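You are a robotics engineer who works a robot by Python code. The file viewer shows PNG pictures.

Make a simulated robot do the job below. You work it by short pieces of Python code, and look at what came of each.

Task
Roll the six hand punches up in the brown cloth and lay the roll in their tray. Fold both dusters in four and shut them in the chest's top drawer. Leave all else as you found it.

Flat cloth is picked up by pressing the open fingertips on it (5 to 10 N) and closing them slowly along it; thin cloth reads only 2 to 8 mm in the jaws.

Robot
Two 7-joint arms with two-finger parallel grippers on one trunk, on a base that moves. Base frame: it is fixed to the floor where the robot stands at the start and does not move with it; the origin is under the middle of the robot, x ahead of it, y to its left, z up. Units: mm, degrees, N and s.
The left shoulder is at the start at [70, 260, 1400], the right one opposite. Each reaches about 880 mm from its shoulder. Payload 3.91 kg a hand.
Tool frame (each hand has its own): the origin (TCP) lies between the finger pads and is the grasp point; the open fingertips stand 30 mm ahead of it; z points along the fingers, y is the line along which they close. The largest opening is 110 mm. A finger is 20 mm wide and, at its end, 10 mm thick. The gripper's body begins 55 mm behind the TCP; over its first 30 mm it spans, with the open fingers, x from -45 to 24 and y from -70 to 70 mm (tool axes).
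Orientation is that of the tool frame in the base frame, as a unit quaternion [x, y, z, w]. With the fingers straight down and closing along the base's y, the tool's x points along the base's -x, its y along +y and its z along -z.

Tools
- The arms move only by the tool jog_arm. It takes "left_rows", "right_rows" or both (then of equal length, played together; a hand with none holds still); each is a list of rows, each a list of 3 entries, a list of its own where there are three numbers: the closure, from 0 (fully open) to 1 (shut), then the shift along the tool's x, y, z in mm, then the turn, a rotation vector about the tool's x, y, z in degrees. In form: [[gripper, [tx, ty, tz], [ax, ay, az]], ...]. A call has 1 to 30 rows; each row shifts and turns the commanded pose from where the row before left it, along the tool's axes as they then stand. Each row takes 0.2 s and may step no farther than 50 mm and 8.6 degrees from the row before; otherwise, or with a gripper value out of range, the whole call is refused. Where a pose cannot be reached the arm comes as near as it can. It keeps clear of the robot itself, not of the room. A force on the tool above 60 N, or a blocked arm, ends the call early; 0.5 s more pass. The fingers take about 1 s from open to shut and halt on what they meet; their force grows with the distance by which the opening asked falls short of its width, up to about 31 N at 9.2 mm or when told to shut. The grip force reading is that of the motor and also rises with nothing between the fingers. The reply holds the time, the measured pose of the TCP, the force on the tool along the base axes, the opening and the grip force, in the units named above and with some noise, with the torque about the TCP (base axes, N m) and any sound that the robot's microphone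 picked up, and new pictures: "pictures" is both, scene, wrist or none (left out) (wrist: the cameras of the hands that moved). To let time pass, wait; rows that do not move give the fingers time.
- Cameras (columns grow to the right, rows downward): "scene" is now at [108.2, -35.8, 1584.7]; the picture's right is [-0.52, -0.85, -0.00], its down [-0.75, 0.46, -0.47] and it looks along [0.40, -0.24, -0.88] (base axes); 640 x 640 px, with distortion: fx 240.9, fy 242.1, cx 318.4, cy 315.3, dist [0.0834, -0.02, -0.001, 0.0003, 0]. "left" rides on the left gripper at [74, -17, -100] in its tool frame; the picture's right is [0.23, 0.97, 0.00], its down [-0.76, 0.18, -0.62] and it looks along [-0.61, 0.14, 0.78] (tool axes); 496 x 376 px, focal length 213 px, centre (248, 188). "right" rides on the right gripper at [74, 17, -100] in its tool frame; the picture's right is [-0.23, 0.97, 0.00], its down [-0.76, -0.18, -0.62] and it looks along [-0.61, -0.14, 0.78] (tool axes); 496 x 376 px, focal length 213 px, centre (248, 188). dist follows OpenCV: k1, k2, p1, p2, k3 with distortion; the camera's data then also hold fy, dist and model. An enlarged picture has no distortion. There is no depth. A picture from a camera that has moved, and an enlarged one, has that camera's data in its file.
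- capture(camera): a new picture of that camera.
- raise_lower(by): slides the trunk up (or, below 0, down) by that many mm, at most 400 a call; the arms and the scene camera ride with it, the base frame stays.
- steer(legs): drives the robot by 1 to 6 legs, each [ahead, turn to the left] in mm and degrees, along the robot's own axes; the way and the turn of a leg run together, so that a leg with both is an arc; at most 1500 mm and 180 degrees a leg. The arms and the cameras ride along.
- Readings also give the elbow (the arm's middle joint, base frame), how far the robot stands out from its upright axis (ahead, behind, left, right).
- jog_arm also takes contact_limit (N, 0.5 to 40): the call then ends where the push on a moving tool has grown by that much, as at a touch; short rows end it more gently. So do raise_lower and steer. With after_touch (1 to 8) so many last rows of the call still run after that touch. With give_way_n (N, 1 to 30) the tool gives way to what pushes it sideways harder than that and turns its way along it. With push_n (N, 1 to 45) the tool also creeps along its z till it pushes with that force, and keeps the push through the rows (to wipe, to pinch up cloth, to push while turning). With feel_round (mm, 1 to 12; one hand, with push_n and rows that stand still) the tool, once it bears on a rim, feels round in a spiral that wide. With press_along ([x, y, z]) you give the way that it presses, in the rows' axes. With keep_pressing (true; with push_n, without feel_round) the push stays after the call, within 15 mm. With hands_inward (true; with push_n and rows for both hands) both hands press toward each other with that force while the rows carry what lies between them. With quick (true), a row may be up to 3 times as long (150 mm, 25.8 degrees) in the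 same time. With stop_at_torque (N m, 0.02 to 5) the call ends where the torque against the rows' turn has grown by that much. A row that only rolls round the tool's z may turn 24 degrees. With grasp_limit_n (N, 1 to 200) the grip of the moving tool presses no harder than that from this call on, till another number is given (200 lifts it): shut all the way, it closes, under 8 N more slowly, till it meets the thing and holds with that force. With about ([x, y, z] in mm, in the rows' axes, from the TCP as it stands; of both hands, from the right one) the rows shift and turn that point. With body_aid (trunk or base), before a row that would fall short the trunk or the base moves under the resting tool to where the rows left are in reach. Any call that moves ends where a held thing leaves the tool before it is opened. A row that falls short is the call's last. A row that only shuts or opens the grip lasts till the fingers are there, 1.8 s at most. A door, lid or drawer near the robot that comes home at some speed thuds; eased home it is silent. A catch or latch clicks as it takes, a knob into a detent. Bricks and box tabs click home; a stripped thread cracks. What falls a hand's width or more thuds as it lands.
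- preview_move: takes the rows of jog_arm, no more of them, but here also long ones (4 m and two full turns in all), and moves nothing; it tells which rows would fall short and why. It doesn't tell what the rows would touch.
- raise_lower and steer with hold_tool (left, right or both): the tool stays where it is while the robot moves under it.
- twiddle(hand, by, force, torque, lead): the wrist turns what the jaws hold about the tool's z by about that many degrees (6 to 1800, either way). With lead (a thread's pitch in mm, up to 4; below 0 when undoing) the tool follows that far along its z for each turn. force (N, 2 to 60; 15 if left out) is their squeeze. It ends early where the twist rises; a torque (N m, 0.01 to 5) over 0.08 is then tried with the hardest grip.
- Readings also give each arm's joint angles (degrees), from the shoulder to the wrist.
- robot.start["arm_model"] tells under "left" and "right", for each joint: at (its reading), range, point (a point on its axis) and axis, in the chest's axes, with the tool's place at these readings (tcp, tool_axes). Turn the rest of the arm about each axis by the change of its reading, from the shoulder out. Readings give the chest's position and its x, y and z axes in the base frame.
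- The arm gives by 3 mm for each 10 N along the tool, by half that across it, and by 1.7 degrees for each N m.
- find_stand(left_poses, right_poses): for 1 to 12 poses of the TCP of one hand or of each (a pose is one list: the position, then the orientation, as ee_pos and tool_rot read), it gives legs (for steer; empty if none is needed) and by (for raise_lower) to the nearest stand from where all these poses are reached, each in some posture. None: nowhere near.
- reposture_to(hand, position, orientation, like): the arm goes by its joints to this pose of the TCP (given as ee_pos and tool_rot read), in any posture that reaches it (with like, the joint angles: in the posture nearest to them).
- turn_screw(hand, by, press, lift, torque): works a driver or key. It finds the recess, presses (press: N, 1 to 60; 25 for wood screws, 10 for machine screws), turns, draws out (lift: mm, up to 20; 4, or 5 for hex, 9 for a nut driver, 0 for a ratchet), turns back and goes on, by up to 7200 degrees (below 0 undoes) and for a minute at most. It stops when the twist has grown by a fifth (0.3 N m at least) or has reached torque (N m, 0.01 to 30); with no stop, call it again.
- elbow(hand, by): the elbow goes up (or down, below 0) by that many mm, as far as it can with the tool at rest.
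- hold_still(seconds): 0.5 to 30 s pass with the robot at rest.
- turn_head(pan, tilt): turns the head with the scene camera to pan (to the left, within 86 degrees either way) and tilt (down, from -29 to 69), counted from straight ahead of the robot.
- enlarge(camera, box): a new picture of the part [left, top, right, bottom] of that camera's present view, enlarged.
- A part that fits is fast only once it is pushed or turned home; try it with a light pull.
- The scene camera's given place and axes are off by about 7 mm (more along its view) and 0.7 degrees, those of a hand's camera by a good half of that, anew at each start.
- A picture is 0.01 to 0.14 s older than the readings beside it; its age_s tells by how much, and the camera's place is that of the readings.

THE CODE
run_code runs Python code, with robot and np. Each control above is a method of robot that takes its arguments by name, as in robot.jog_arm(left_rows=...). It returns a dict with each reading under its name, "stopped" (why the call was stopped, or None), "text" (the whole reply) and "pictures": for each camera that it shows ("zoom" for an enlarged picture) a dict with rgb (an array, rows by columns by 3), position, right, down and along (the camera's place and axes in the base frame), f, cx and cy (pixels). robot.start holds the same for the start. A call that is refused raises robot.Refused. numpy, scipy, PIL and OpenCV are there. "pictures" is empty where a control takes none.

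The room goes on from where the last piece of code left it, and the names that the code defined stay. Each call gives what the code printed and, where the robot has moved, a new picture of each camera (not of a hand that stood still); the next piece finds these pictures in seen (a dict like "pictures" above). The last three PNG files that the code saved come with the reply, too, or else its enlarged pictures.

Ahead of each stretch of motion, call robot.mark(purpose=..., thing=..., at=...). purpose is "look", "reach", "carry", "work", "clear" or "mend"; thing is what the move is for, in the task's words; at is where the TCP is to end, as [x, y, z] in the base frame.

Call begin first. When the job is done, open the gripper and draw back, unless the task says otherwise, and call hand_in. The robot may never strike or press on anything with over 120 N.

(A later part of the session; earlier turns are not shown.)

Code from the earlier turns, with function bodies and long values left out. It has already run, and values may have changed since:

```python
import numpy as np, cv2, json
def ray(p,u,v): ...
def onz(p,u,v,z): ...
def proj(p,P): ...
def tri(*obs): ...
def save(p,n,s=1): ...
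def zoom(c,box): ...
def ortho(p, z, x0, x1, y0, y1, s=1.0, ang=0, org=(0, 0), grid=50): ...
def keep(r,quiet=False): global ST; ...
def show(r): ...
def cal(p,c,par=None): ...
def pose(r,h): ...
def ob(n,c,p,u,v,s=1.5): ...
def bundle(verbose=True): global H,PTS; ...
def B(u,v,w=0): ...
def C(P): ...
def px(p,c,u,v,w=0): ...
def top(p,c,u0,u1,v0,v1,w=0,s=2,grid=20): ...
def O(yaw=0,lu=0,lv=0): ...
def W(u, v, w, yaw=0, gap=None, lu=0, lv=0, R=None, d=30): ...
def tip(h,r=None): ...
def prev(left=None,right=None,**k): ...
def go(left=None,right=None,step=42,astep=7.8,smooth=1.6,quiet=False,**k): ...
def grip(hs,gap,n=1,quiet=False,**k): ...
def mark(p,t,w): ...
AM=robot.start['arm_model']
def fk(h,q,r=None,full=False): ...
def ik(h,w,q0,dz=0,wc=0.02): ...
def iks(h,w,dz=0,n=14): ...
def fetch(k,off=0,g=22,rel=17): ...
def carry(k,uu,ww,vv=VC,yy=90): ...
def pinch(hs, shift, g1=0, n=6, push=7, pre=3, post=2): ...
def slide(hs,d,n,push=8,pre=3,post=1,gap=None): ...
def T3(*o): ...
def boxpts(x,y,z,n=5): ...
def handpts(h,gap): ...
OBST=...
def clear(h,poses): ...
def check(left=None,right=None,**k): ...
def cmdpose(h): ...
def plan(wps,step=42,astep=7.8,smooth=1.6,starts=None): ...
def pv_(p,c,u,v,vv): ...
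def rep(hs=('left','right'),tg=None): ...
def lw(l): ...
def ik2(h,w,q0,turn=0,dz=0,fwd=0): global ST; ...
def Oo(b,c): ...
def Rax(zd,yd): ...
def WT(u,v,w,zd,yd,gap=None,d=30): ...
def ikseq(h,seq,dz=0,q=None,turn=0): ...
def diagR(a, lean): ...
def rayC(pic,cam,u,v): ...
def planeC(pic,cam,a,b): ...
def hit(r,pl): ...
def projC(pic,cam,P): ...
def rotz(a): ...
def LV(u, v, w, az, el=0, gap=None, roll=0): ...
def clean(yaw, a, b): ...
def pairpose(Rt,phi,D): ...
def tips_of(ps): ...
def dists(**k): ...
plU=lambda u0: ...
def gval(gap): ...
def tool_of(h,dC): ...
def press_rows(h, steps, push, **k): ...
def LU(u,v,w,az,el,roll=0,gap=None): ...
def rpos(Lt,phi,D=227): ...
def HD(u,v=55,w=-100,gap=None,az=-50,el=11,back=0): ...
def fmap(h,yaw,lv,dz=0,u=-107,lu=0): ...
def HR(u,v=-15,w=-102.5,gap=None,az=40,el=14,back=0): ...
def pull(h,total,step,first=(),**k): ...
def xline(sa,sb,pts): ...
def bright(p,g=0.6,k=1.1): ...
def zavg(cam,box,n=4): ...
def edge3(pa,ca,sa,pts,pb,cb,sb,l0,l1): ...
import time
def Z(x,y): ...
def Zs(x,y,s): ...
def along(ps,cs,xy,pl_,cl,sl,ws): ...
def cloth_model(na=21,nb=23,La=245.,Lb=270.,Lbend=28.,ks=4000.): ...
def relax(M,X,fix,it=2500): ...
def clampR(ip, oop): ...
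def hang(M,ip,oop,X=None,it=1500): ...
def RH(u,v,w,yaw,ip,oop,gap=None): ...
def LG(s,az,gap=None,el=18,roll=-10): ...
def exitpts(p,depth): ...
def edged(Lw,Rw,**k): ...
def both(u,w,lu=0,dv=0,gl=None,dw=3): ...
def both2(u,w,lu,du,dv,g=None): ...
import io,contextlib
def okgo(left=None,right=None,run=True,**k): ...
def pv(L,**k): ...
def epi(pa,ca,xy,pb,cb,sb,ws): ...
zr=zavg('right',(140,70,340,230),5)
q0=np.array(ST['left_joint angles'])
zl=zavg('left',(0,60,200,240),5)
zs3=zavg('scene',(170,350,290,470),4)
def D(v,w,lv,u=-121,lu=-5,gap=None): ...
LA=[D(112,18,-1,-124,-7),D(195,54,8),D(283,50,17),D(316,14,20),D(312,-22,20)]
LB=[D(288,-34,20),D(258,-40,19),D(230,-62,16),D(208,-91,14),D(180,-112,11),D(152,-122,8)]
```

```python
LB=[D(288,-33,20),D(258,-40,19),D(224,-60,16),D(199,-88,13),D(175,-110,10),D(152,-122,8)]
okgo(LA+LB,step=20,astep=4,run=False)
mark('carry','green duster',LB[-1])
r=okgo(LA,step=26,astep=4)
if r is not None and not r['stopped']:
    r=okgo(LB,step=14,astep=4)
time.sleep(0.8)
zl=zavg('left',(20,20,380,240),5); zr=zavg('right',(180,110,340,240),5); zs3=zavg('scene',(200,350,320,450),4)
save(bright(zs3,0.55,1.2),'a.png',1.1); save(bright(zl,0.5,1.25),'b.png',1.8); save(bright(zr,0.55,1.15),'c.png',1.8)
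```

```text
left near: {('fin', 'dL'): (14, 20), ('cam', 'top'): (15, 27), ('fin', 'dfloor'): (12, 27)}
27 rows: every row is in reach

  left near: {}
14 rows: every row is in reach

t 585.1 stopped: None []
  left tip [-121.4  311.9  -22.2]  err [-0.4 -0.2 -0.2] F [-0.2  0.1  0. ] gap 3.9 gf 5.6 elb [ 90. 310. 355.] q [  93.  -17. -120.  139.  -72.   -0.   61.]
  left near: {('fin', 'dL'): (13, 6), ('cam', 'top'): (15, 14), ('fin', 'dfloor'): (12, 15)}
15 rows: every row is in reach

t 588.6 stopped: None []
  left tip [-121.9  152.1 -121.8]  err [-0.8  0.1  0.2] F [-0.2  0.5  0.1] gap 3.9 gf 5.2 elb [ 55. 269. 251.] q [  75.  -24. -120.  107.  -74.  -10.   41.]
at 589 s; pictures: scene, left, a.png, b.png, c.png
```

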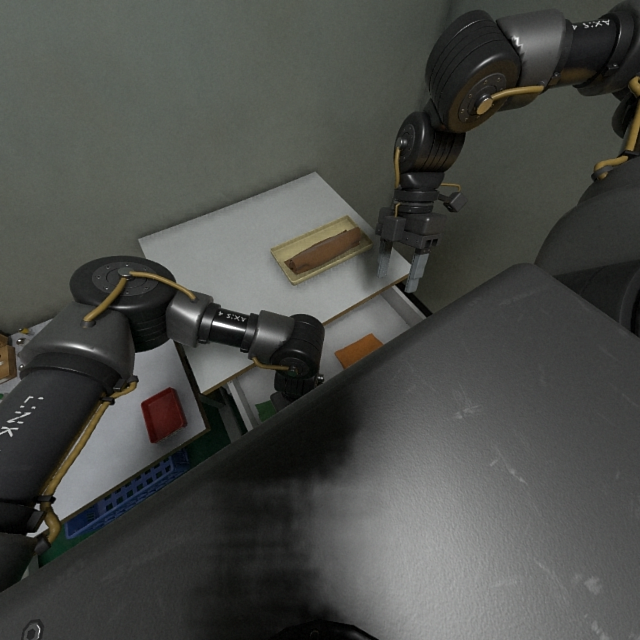

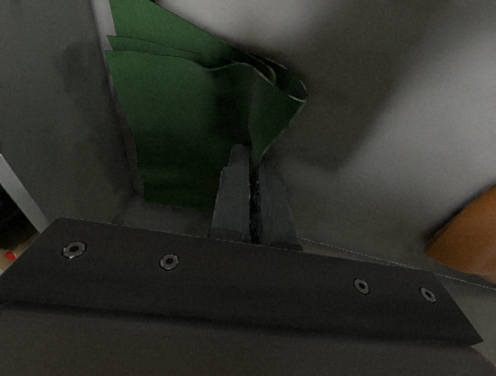

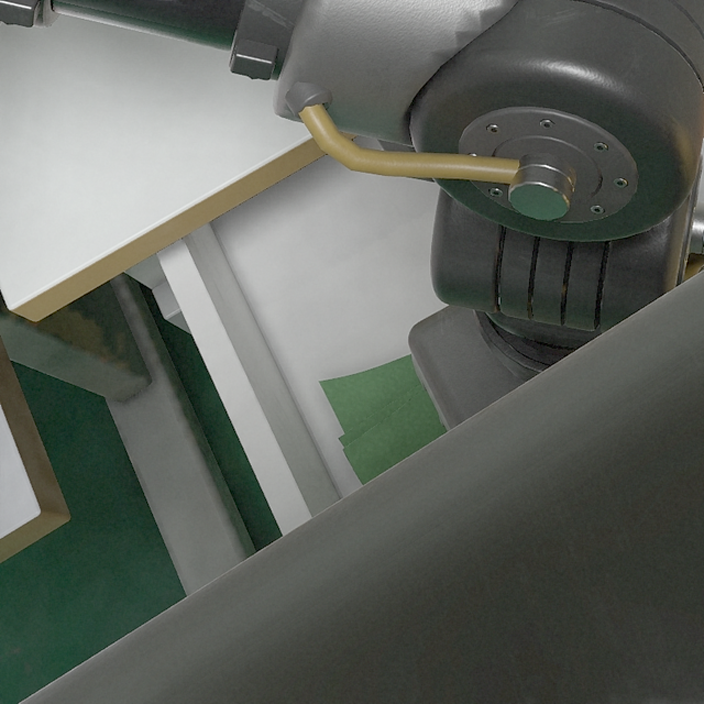

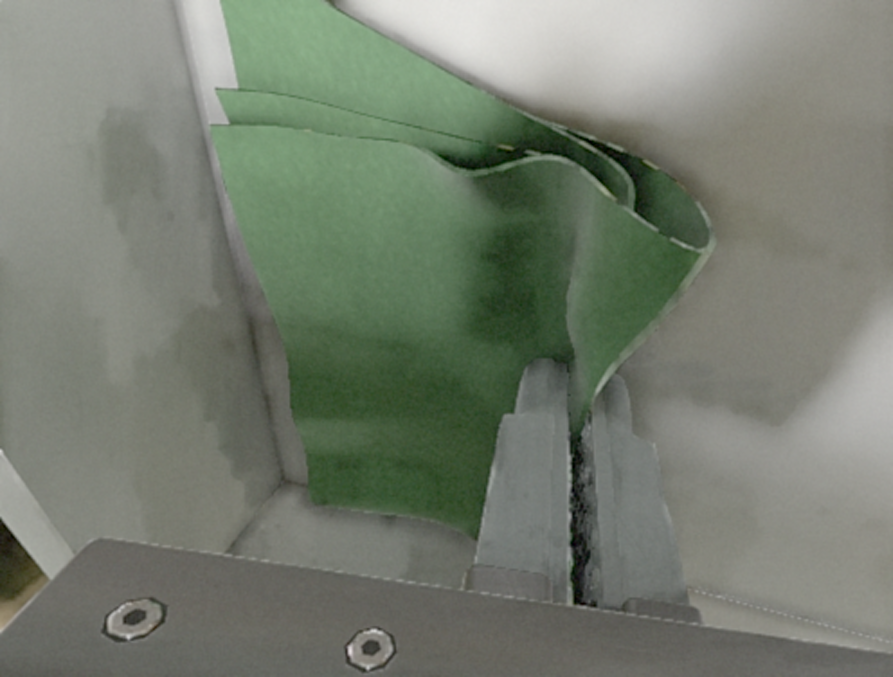

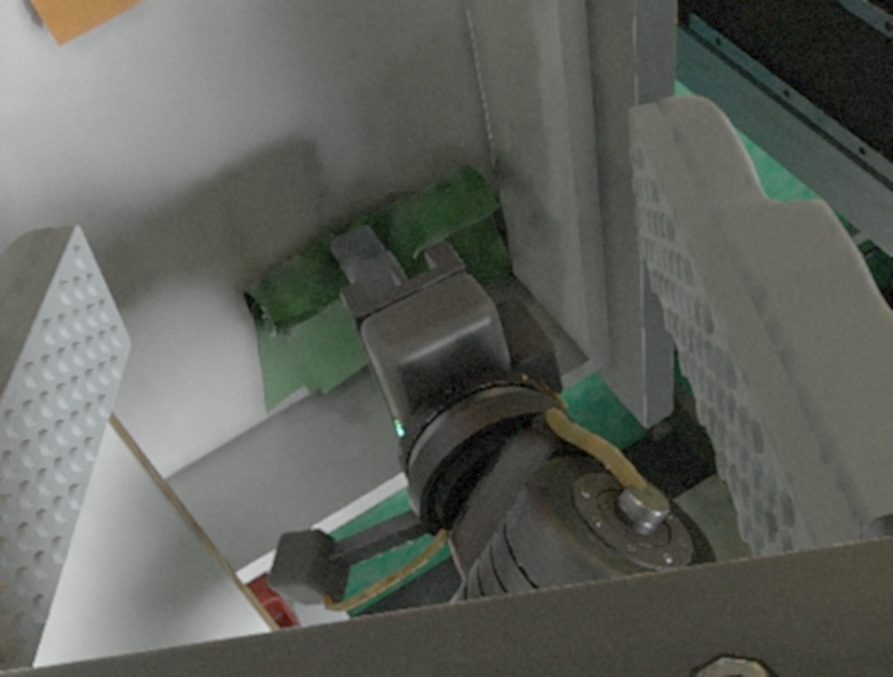

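```python
F=-136
for nm,p,w in (('top outer NW',(209,125),F+5),('top inner NW',(216,88),F+4),('top SW',(312,502),F+6),('top S',(440,521),F+7),('top W mid',(283,340),F+4),('top N mid',(420,148),F+6),('top inner N mid',(480,143),F+4),('bot N1',(335,5),F+1),('bot N2',(530,114),F+1),('bot W',(222,5),F+1),('bot W2',(238,86),F+1),('floor corner',(284,482),F)): print(nm,px(zl,'left',*Zs(*p,1.8),w).round())
for nm,p,w in (('bot NW',(320,381),F+1),('inner NW',(339,437),F+4),('outer NW',(342,449),F+5),('bot N',(408,355),F+1)): print('scene',nm,px(zs3,'scene',*Zs(*p,1.1),w).round())
for nm,p,w in (('bot NW',(266,412),F+1),('NE floor',(247,295),F+6),('SE floor',(470,166),F+6),('SE2',(490,180),F+8),('SW',(510,280),F+5)): print('right',nm,px(zr,'right',*Zs(*p,1.8),w).round())
print('ridge N',T3(('right',zr,*Zs(275,335,1.8)),('left',zl,*Zs(703,250,1.8))))
zl2=zavg('left',(80,0,330,130),6); zr2=zavg('right',(220,135,290,200),8)
save(bright(zl2,0.5,1.25),'b.png',1.8); save(bright(zr2,0.45,1.3),'c.png',1.8)
```

```text
top outer NW [ -83.  249. -131.]
top inner NW [ -75.  246. -132.]
top SW [-208.  239. -130.]
top S [-198.  188. -129.]
top W mid [-137.  241. -132.]
top N mid [ -75.  199. -130.]
top inner N mid [ -71.  186. -132.]
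bot N1 [ -55.  219. -135.]
bot N2 [ -64.  177. -135.]
bot W [ -60.  243. -135.]
bot W2 [ -74.  243. -135.]
floor corner [-208.  254. -136.]
scene bot NW [ -45.  242. -135.]
scene inner NW [ -71.  245. -132.]
scene outer NW [ -76.  246. -131.]
scene bot N [ -56.  204. -135.]
right bot NW [ -44.  244. -135.]
right NE floor [ -63.  151. -130.]
right SE floor [-189.  151. -130.]
right SE2 [-197.  164. -128.]
right SW [-198.  248. -131.]
ridge N (array([-64.6, 138.6, -88.4]), [1.7, 1.7])
at 589 s; pictures: b.png, c.png
```

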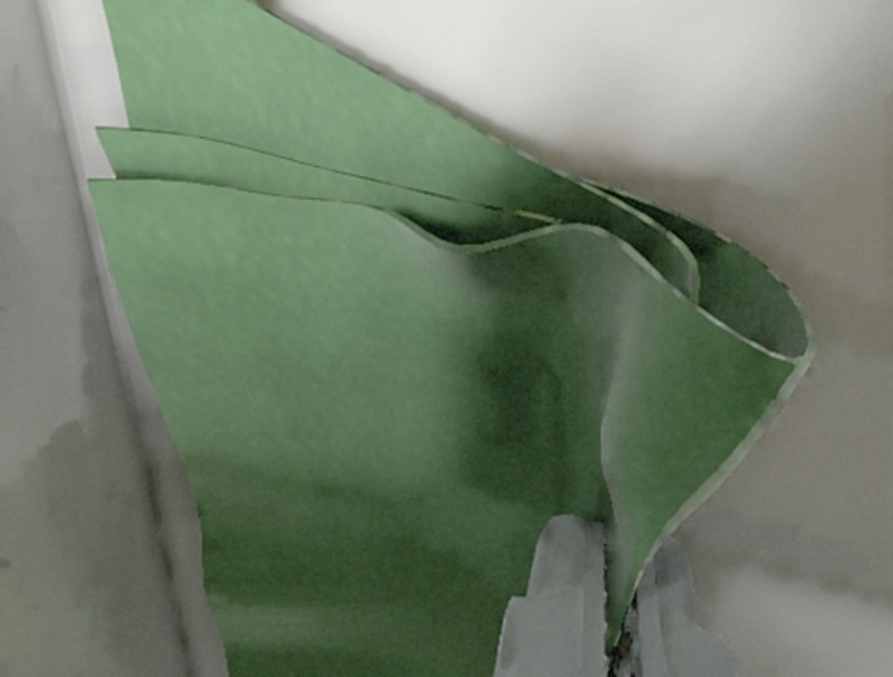

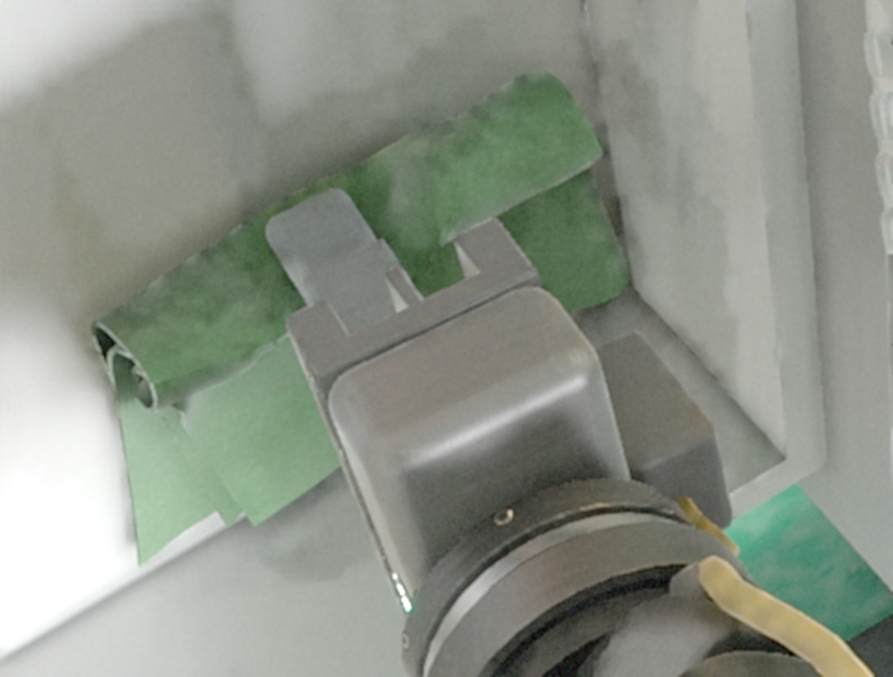

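```python
L0=[D(143,-122,6,-122)]
Lw=[D(138,-112,4,-121,gap=24),D(128,-92,0,-120,gap=26),D(125,-70,-3,-118,gap=30),D(150,-15,-4,-112,-3,gap=50)]
okgo(L0+Lw,step=12,astep=4,run=False)
```

```text
left near: {('fin', 'dfloor'): (12, 1), ('cam', 'top'): (16, 1)}
12 rows: every row is in reach
at 589 s; pictures: scene
```

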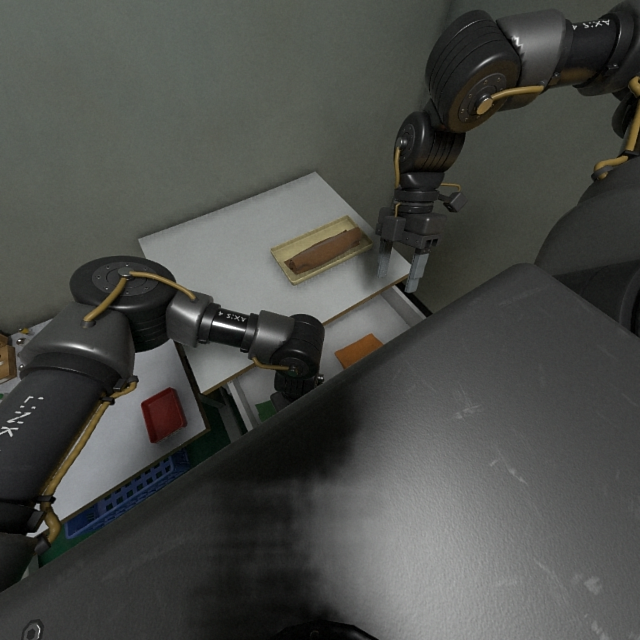

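```python
L0=[D(144,-122,6,-131),D(134,-122,4,-138)]
mark('work','green duster',L0[-1])
okgo(L0,step=5,astep=3)
time.sleep(0.5)
zl=zavg('left',(40,0,340,240),6); zr2=zavg('right',(220,130,300,200),8); zs3=zavg('scene',(220,370,300,440),4)
save(bright(zs3,0.55,1.2),'a.png',1.0); save(bright(zl,0.5,1.25),'b.png',1.8); save(bright(zr2,0.45,1.3),'c.png',1.8)
```

```text
left near: {('fin', 'dfloor'): (12, 2), ('cam', 'top'): (17, 1)}
7 rows: every row is in reach

t 590.3 stopped: None []
  left tip [-137.5  133.8 -122.1]  err [ 0.5 -0.1 -0. ] F [0.1 0.7 0.1] gap 3.9 gf 5.4 elb [ 50. 270. 235.] q [  72.  -23. -118.  108.  -75.  -15.   43.]
at 590 s; pictures: scene, left, a.png, b.png, c.png
```

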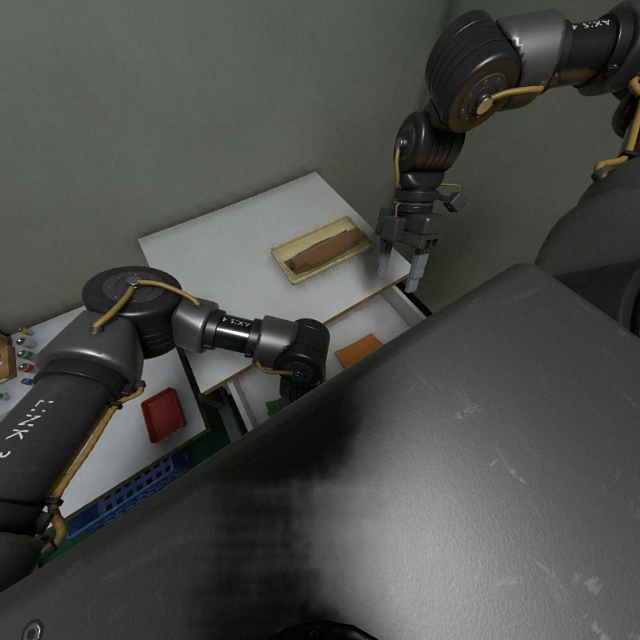

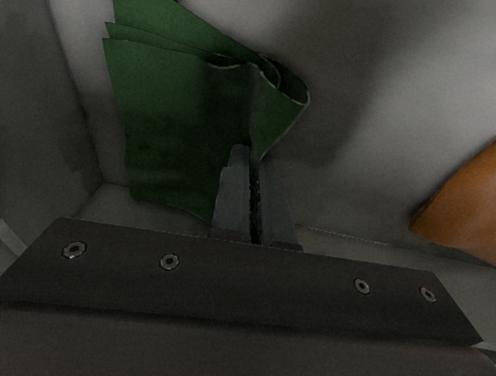

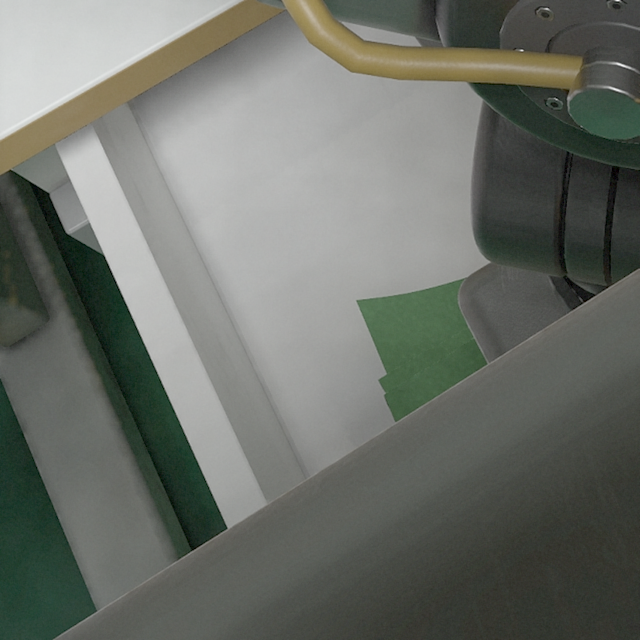

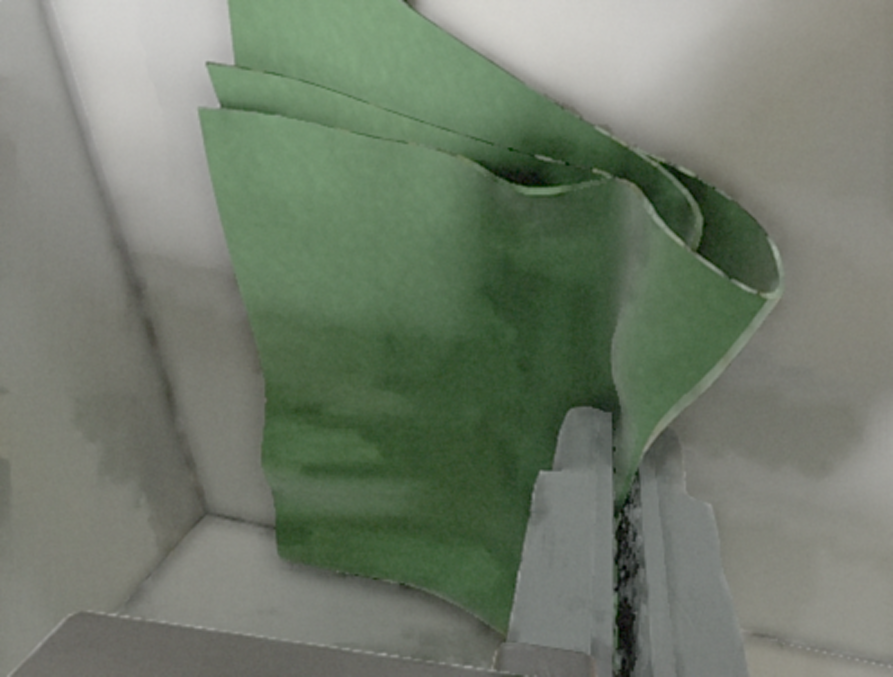

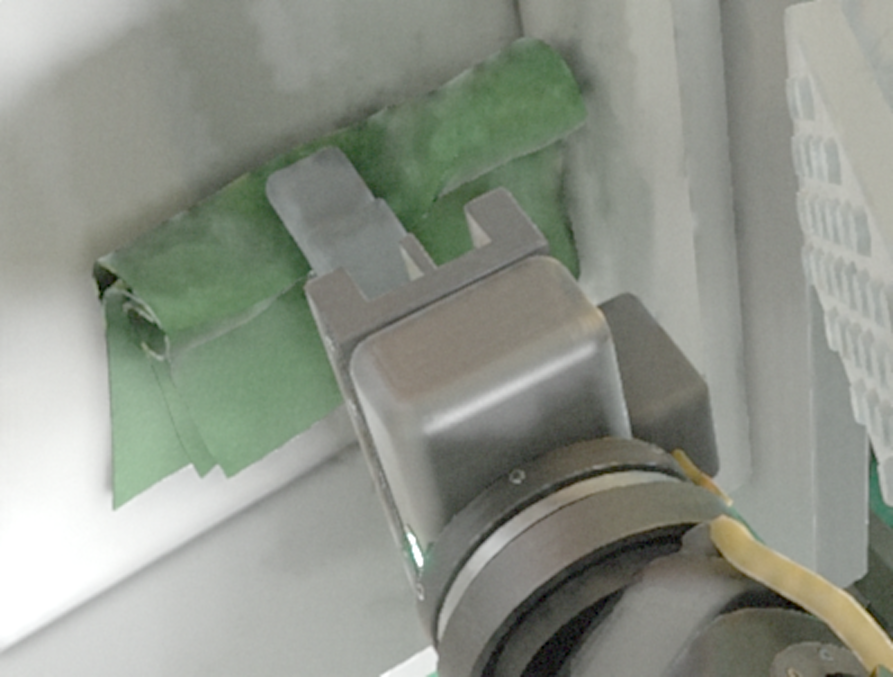

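```python
for nm,p,w in (('bot NW',(357,300),F+1),('inner NW',(378,379),F+3),('outer NW',(384,395),F+4),('bot N',(460,281),F+1)): print('scene',nm,px(zs3,'scene',*p,w).round())
for nm,p,w in (('top outer NW',(199,108),F+5),('top inner NW',(206,62),F+3),('top SW',(278,560),F+8),('bot N1',(408,3),F+1),('bot N2',(570,110),F+1),('floor corner',(206,516),F)): print(nm,px(zl,'left',*Zs(*p,1.8),w).round())
print(T3(('left',zl,*Zs(199,108,1.8)),('right',zr2,*Zs(229,478,1.8))),T3(('left',zl,*Zs(206,62,1.8)),('right',zr2,*Zs(202,478,1.8))),T3(('scene',zs3,357,300),('right',zr2,*Zs(113,509,1.8))))
```

```text
scene bot NW [ -54.  218. -135.]
scene inner NW [ -80.  223. -133.]
scene outer NW [ -85.  223. -132.]
scene bot N [ -67.  186. -135.]
top outer NW [ -92.  226. -131.]
top inner NW [ -85.  224. -133.]
top SW [-213.  228. -128.]
bot N1 [ -68.  189. -135.]
bot N2 [ -76.  159. -135.]
floor corner [-209.  253. -136.]
(array([ -87.3,  219.8, -122.9]), [2.1, 2.1]) (array([ -81.3,  220.8, -128.8]), [2.3, 2.3]) (array([ -53.5,  217.8, -134.1]), [0.4, 0.4])
at 590 s; pictures: none, as the robot has not moved
```

```python
Lw=[D(128,-114,1,-136,gap=24),D(120,-94,-2,-132,gap=26),D(120,-70,-4,-125,gap=30),D(150,-15,-4,-112,-3,gap=50)]
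okgo(Lw,step=12,astep=4,run=False)
mark('clear','green duster',Lw[-1])
grip(['left'],22,quiet=True)
okgo(Lw,step=12,astep=4)
time.sleep(0.5)
zl=zavg('left',(110,20,380,225),6); zr2=zavg('right',(210,110,310,200),8); zs3=zavg('scene',(220,360,320,440),4)
save(bright(zs3,0.55,1.2),'a.png',1.0); save(bright(zl,0.5,1.25),'b.png',1.8); save(bright(zr2,0.45,1.3),'c.png',1.8)
```

```text
left near: {('fin', 'dfloor'): (16, 1), ('cam', 'top'): (29, 4)}
12 rows: every row is in reach

  left near: {('fin', 'dfloor'): (15, 1), ('cam', 'top'): (29, 4)}
12 rows: every row is in reach

t 593.9 stopped: None []
  left tip [-112.2  150.4  -14.5]  err [-0.1  0.5  0.5] F [-0.1  0.6  0.2] gap 48.8 gf 0.1 elb [ 87. 303. 342.] q [  90.  -18. -108.  129.  -71.  -12.   55.]
at 594 s; pictures: scene, left, a.png, b.png, c.png
```

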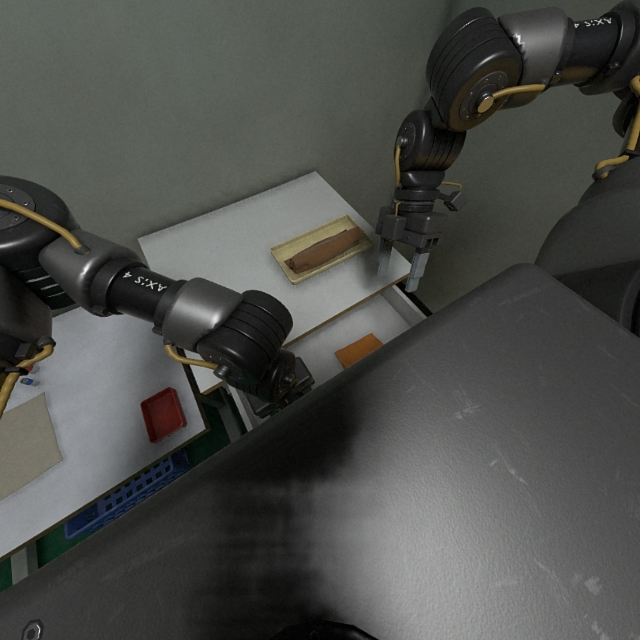

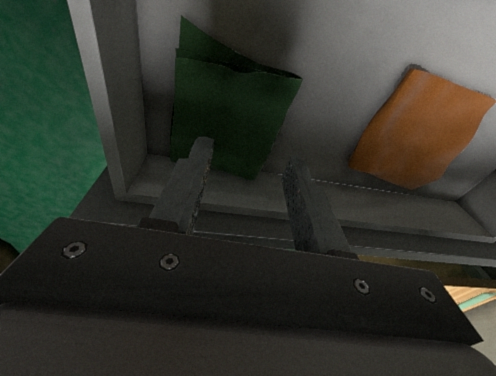

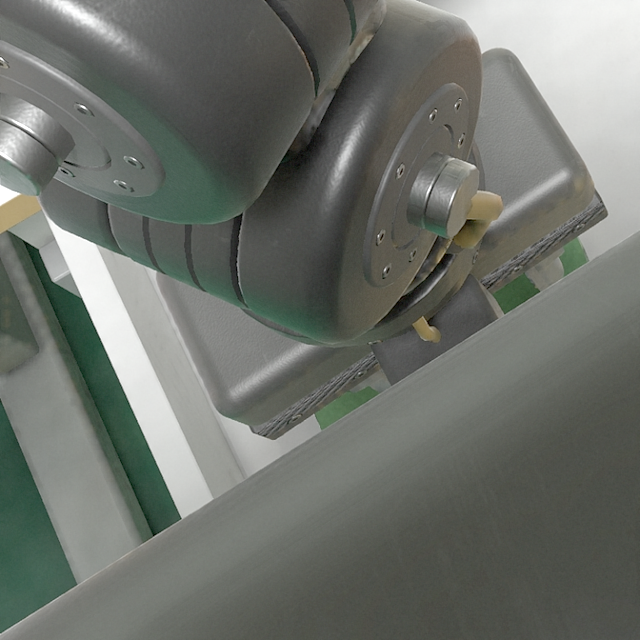

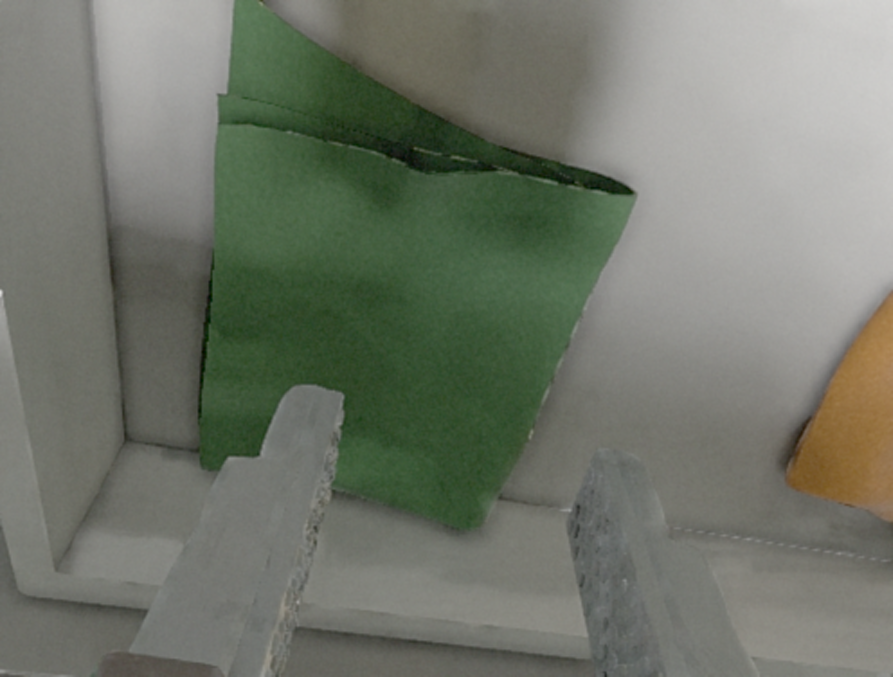

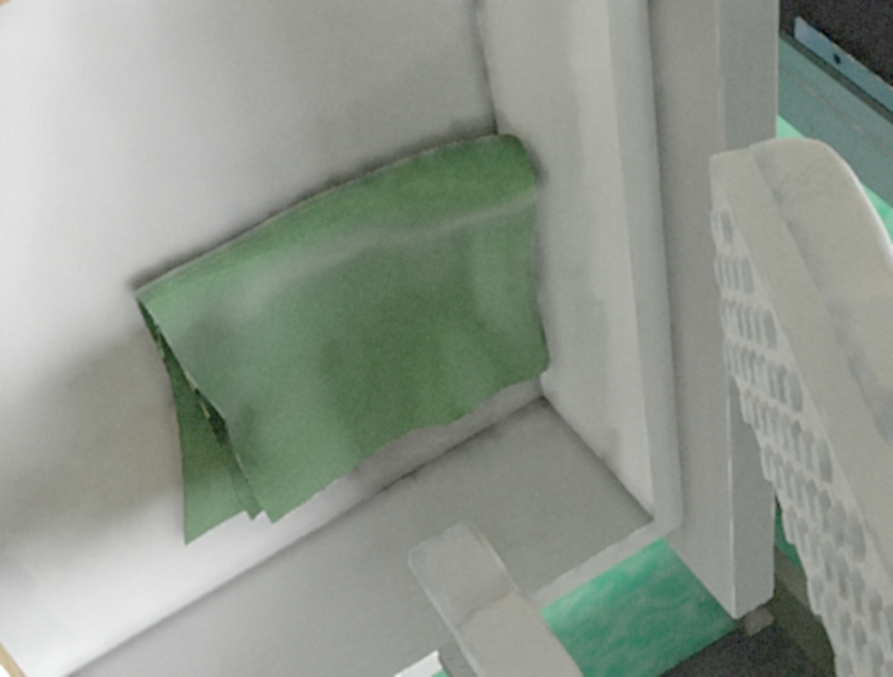

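```python
pl=robot.capture(camera='left')['pictures']['left']
zl3=zavg('left',(150,0,310,120),8); save(bright(zl3,0.45,1.35),'b.png',1.8)
for nm,a,b in (('outer NW',(219,124),(273,523)),('inner NW',(218,95),(251,520)),('bot NW',(238,-12),(185,545)),('NE',(636,194),(137,291)),('SE',(475,529),(525,150)),('SW',(203,468),(548,365))):
    print(nm,T3(('left',zl,*Zs(*a,1.8)),('right',zr2,*Zs(*b,1.8))))
for p in ((300,35),(400,96),(480,139),(560,162)): print('bot N edge',px(zl,'left',*Zs(*p,1.8),F+1).round())
for p in ((260,102),(330,123),(400,144)): print('inner N edge',px(zl,'left',*Zs(*p,1.8),F+3).round())
for p in ((260,126),(330,141),(400,160)): print('outer N edge',px(zl,'left',*Zs(*p,1.8),F+7).round())
```

```text
outer NW (array([ -86.2,  219.7, -124. ]), [2.4, 2.4])
inner NW (array([ -80.6,  221.5, -131.8]), [2.7, 2.7])
bot NW (array([ -55.5,  217.4, -134.4]), [2.9, 2.9])
NE (array([ -78.4,   95.9, -129.9]), [2.4, 2.4])
SE (array([-207.9,  114.7, -117.2]), [3.6, 3.6])
SW (array([-204.7,  223.4, -124.1]), [2.5, 2.5])
bot N edge [ -65.  201. -135.]
bot N edge [ -73.  172. -135.]
bot N edge [ -78.  147. -135.]
bot N edge [ -79.  121. -135.]
inner N edge [ -83.  211. -133.]
inner N edge [ -83.  191. -133.]
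inner N edge [ -84.  170. -133.]
outer N edge [ -88.  210. -129.]
outer N edge [ -87.  190. -129.]
outer N edge [ -87.  169. -129.]
at 594 s; pictures: b.png
```

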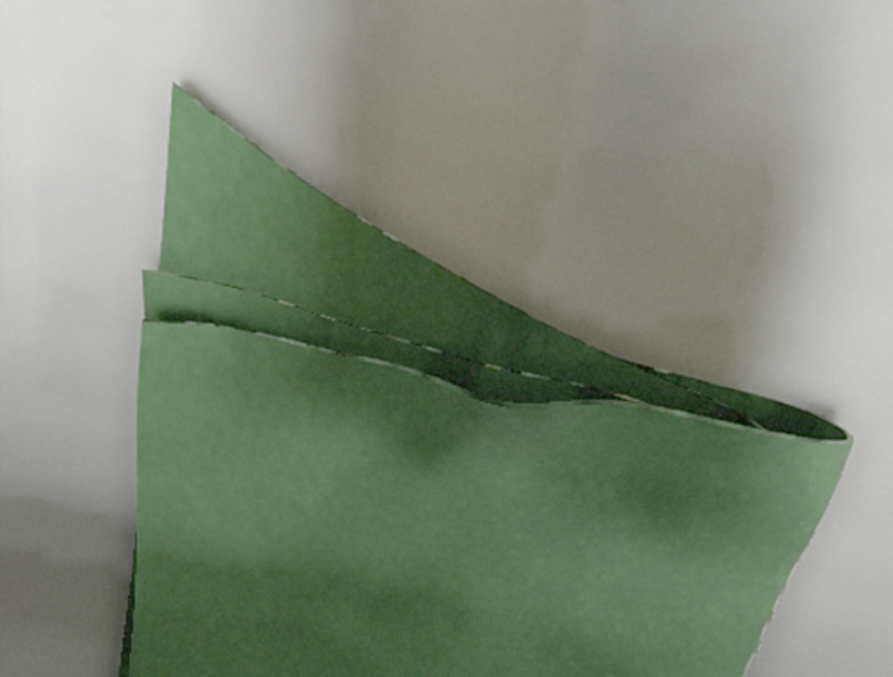

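```python
zo=zavg('right',(130,0,270,125),6); zo2=zavg('left',(330,50,496,200),6)
save(bright(zo,0.7,1.1),'b.png',1.6); save(bright(zo2,0.7,1.1),'c.png',1.6)
Lw=[W(-85,200,70,-175,gap=60,lv=-6),W(10,270,160,-160,gap=70,lv=-10),W(60,330,200,-150,gap=80,lv=-12)]
Rw=[LV(-170,-185,115,88,42,gap=50,roll=25),LV(-300,-212,62,85,18,gap=40,roll=68),HR(-318,-150,-70,42,az=70,el=14),HR(-276,gap=40,back=52)]
okgo(Lw,Rw,run=False,step=34,astep=7)
```

```text
left near: {}
  right near: {('fin', 'dhandle'): (17, 28)}
28 rows: right hand would fall short: row 21, 22, 23, 24, 25, 26, 27, 28 (row 21: joint 3, 5 at its end (1 is at the shoulder); short by 11.0 mm and 3.0 degrees; another posture of the arm reaches the last pose; with body_aid the robot looks for a place from which the rows are in reach)

NOT RUN
at 594 s; pictures: scene, b.png, c.png
```

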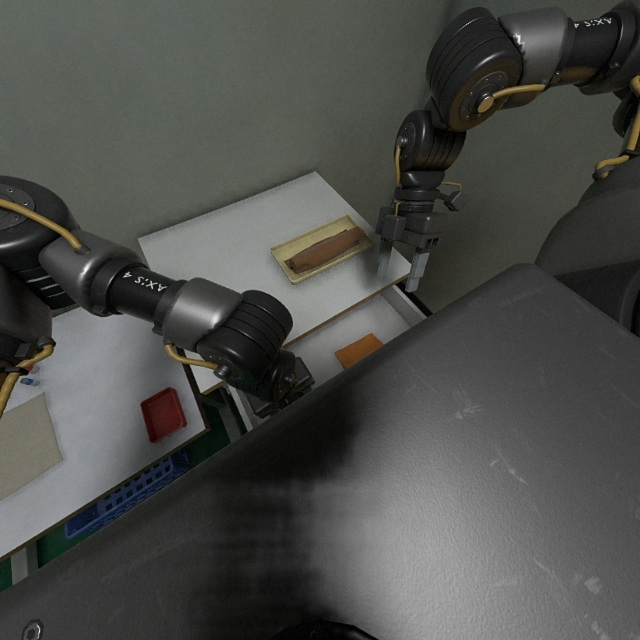

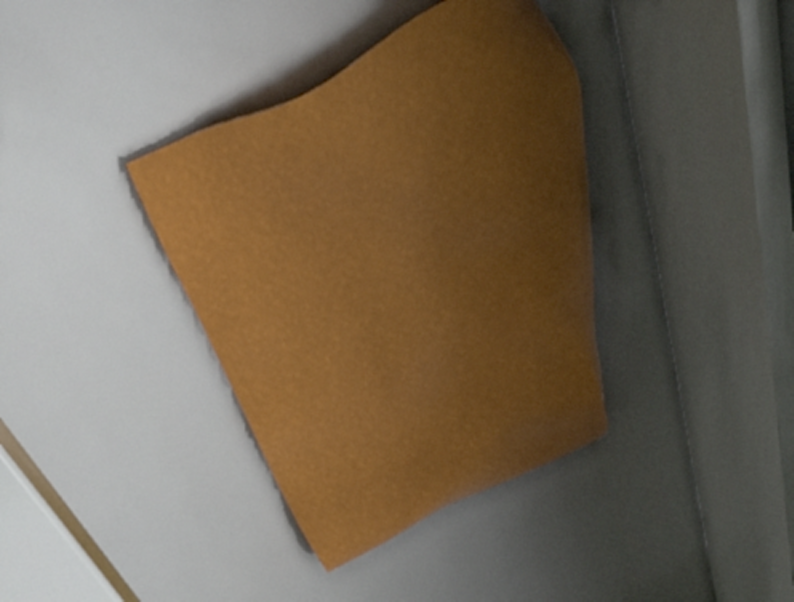

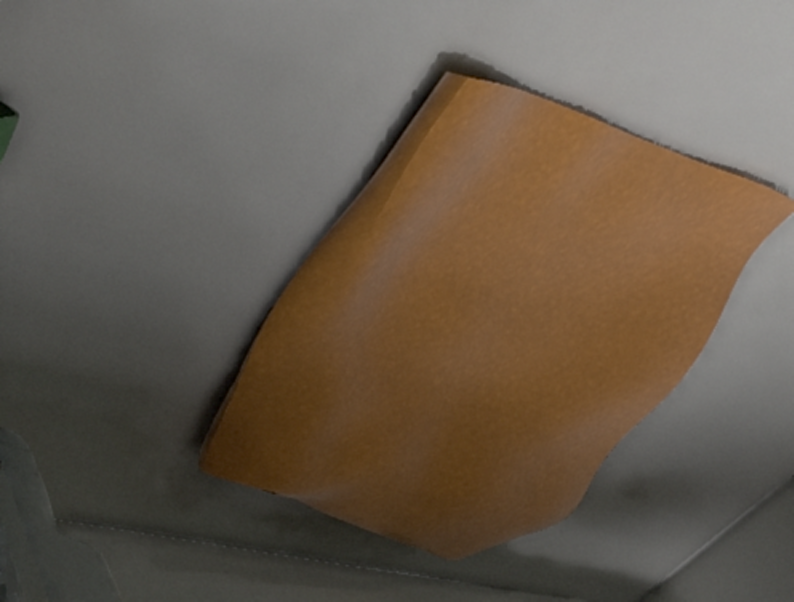

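```python
for p in ((447,72),(794,200),(750,255),(682,382),(610,450),(575,512),(460,560),(275,492),(198,467)): print(p,px(zo2,'left',*Zs(*p,1.6),F+8).round())
zo3=zavg('right',(190,0,260,50),10); zo4=zavg('left',(395,140,465,195),10)
save(bright(zo3,0.55,1.35),'b.png',1.6); save(bright(zo4,0.5,1.4),'c.png',1.6)
print(ST['right_joint angles'])
routes={'old':[LV(-125,-205,120,85,14,gap=50,roll=35),LV(-305,-215,62,85,14,gap=40,roll=70),HR(-318,-150,-70,42,az=70,el=14),HR(-276,gap=40,back=52)],
'b':[LV(-120,-190,125,88,30,gap=50,roll=20),LV(-305,-215,62,85,14,gap=40,roll=70),HR(-318,-150,-70,42,az=70,el=14),HR(-276,gap=40,back=52)]}
for k,Rw in routes.items(): print(k); okgo(None,Rw,run=False,step=34,astep=7)
```

```text
(447, 72) [ -47.   -7. -128.]
(794, 200) [ -52. -133. -128.]
(750, 255) [ -68. -136. -128.]
(682, 382) [-108. -156. -128.]
(610, 450) [-136. -156. -128.]
(575, 512) [-163. -168. -128.]
(460, 560) [-193. -142. -128.]
(275, 492) [-177.  -46. -128.]
(198, 467) [-172.  -12. -128.]
[118.5, 65.8, -114.6, 136.3, -73.1, 38.1, 76.1]
old
  right near: {('fin', 'dhandle'): (17, 30)}
30 rows: right hand would fall short: row 23, 24, 25, 26, 27, 28, 29, 30 (row 23: joint 3, 5 at its end (1 is at the shoulder); short by 21.0 mm and 7.0 degrees; another posture of the arm reaches the last pose; with body_aid the robot looks for a place from which the rows are in reach)

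NOT RUN
b
  right near: {('fin', 'dhandle'): (17, 30)}
30 rows: right hand would fall short: row 22, 23, 25, 26, 27, 28, 29, 30 (row 22: joint 3, 5 at its end (1 is at the shoulder); short by 9.0 mm and 3.0 degrees; another posture of the arm reaches the last pose; with body_aid the robot looks for a place from which the rows are in reach)

NOT RUN
at 594 s; pictures: scene, b.png, c.png
```

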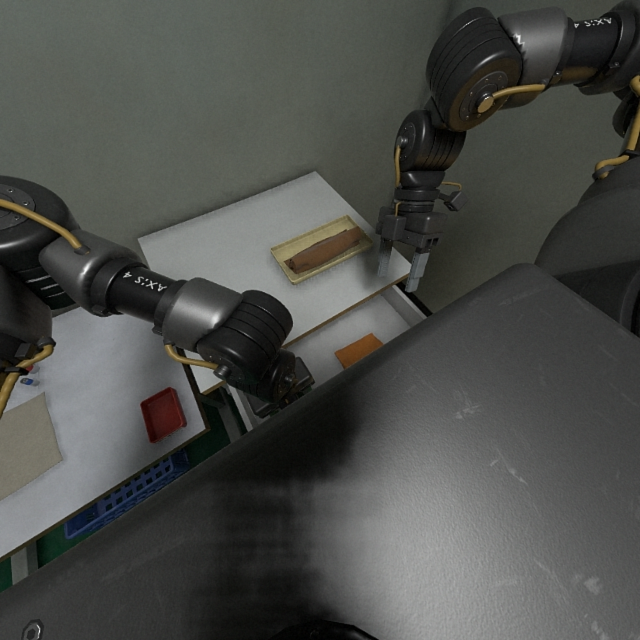

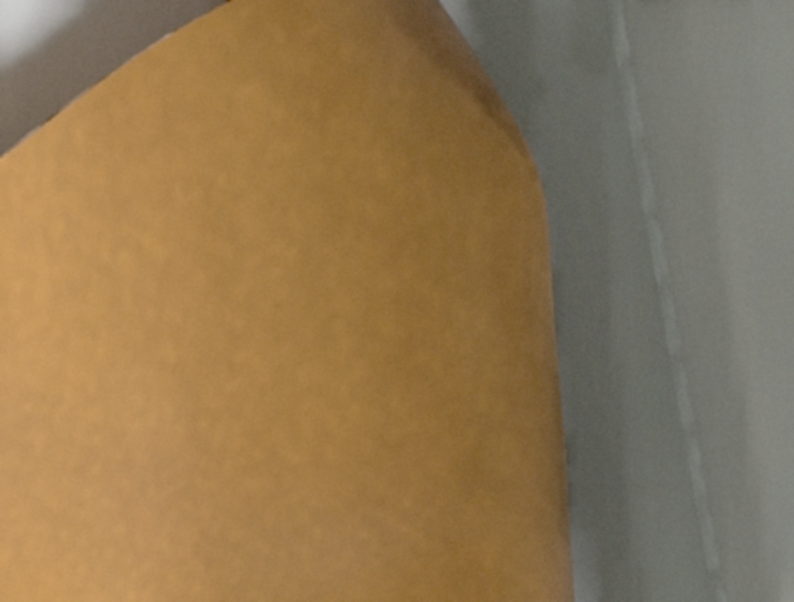

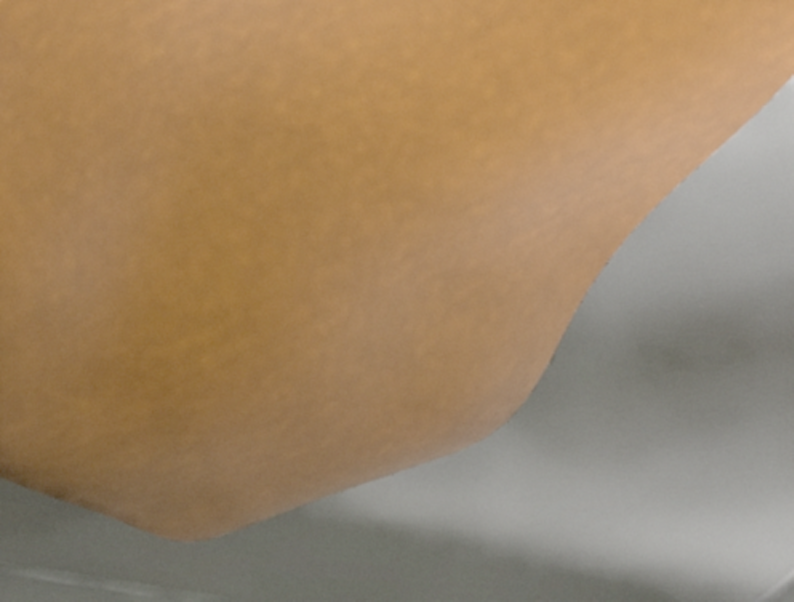

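```python
print(np.array(AM['right']['range']).T)
qn=np.array(ST['right_joint angles']); ql=np.array([10,45,-40,125,-20,0,-20.])
for nm,w_ in (('LV-305',LV(-305,-215,62,85,14,roll=70)),('HR-318',HR(-318,-150,-70,42,az=70,el=14)),('pre',HR(-276,gap=40,back=52)),('grip',HR(-276)),('mid',HR(-140)),('shut',HR(-8))):
    qn,e1,m1=ik('right',w_,qn); ql,e2,m2=ik('right',w_,ql)
    print(nm,'up',qn.round(),round(e1),round(m1),C(fk('right',qn,full=True)[2][3]).round(),'| low',ql.round(),round(e2),round(m2),C(fk('right',ql,full=True)[2][3]).round())
for az,el,v in ((55,14,-50),(55,25,-50),(60,30,-60),(50,30,-50),(65,20,-60),(45,35,-40)):
    Rw=[LV(-170,-185,115,88,42,gap=50,roll=25),LV(-300,-200,55,82,25,gap=40,roll=68),HR(-318,-140,-60,42,az=min(az+15,80),el=el),HR(-276,v,gap=40,back=45,az=az,el=el),HR(-276,v,az=az,el=el),HR(-8,v,az=az,el=el)]
    s=io.StringIO()
    with contextlib.redirect_stdout(s): check(right=Rw,step=45,astep=8)
    print(az,el,v,s.getvalue()[:330])
```

```text
[[ -66.  -23. -147.    2.  -84. -115. -172.]
 [ 170.  147.  147.  144.   84.  115.  172.]]
LV-305 up [  17.  107. -111.  114.   -2.   68.   65.] 0 30 [-306. -442.  426.] | low [-14. 105. -94. 114.  19.  68.  72.] 0 30 [-258. -446.  415.]
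HR-318 up [-26.  78. -88. 105.  38.  51. 135.] 0 37 [-318. -435.  250.] | low [-26.  78. -88. 105.  38.  51. 135.] 0 37 [-318. -435.  250.]
pre up [-41.  55. -80. 108.  58.  36. 112.] 0 25 [-428. -362.  163.] | low [-41.  55. -80. 108.  58.  36. 112.] 0 25 [-428. -362.  163.]
grip up [-36.  52. -81. 111.  53.  29. 109.] 0 30 [-416. -351.  138.] | low [-36.  52. -81. 111.  53.  29. 109.] 0 30 [-416. -351.  138.]
mid up [-22.  55. -74. 118.  43.  14. 115.] 0 26 [-352. -366.  123.] | low [-22.  55. -74. 118.  43.  14. 115.] 0 26 [-352. -366.  123.]
shut up [-12.  52. -58. 115.  25.   4. 126.] 0 29 [-307. -355.   99.] | low [-12.  52. -58. 115.  25.   4. 126.] 0 29 [-307. -355.   99.]
55 14 -50   right near: {('fin', 'dhandle'): (-6, 25), ('fin', 'dfront'): (-14, 24), ('fin', 'dfloor'): (-5, 30), ('body', 'dfront'): (-14, 25), ('body', 'dhandle'): (-6, 25), ('body', 'dfloor'): (-17, 30), ('wrist', 'dfront'): (-14, 26), ('cam', 'dfront'): (-13, 27), ('cam', 'dhandle'): (25, 25), ('wrist', 'dfloor'): (12, 30), ('wrist', 
55 25 -50   right near: {('body', 'dfront'): (-14, 27), ('fin', 'dhandle'): (-7, 26), ('fin', 'dfront'): (-14, 26), ('body', 'dhandle'): (-7, 27), ('fin', 'dfloor'): (-4, 27), ('wrist', 'dfront'): (-13, 29), ('body', 'dfloor'): (-15, 32), ('cam', 'dfront'): (-13, 28), ('wrist', 'dR'): (12, 32), ('body', 'top'): (-5, 32), ('fin', 'body'): 
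60 30 -60   right near: {('body', 'dfront'): (-14, 28), ('fin', 'dfront'): (-14, 27), ('fin', 'dhandle'): (-7, 27), ('fin', 'dfloor'): (-3, 28), ('body', 'dhandle'): (-5, 29), ('wrist', 'dfront'): (-12, 30), ('body', 'dfloor'): (-6, 33), ('cam', 'dfront'): (-2, 29), ('wrist', 'dR'): (17, 33), ('body', 'top'): (-10, 33), ('fin', 'top'): (1
50 30 -50   right near: {('fin', 'dhandle'): (-7, 26), ('body', 'dfront'): (-14, 27), ('fin', 'dfront'): (-14, 26), ('fin', 'dfloor'): (-4, 32), ('body', 'dhandle'): (-6, 28), ('wrist', 'dfront'): (-13, 28), ('body', 'dfloor'): (-7, 32), ('cam', 'dfront'): (-9, 28), ('fin', 'body'): (1, 32), ('body', 'top'): (-6, 32), ('body', 'body'): (4
65 20 -60   right near: {('body', 'dfront'): (-14, 28), ('fin', 'dhandle'): (-7, 28), ('fin', 'dfront'): (-14, 28), ('fin', 'dfloor'): (-2, 34), ('body', 'dfloor'): (-18, 30), ('body', 'dhandle'): (1, 29), ('wrist', 'dfront'): (-14, 31), ('cam', 'dfront'): (-9, 30), ('wrist', 'dfloor'): (27, 34), ('wrist', 'dR'): (-6, 31), ('body', 'top')
45 35 -40   right near: {('fin', 'dhandle'): (-7, 26), ('fin', 'dfront'): (-14, 26), ('body', 'dfront'): (-14, 27), ('body', 'dhandle'): (-7, 28), ('fin', 'dfloor'): (-5, 27), ('body', 'dfloor'): (2, 32), ('cam', 'dfront'): (-5, 28), ('wrist', 'dfront'): (-11, 29), ('fin', 'body'): (0, 32), ('body', 'top'): (-7, 32), ('body', 'body'): (7,
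at 594 s; pictures: scene
```

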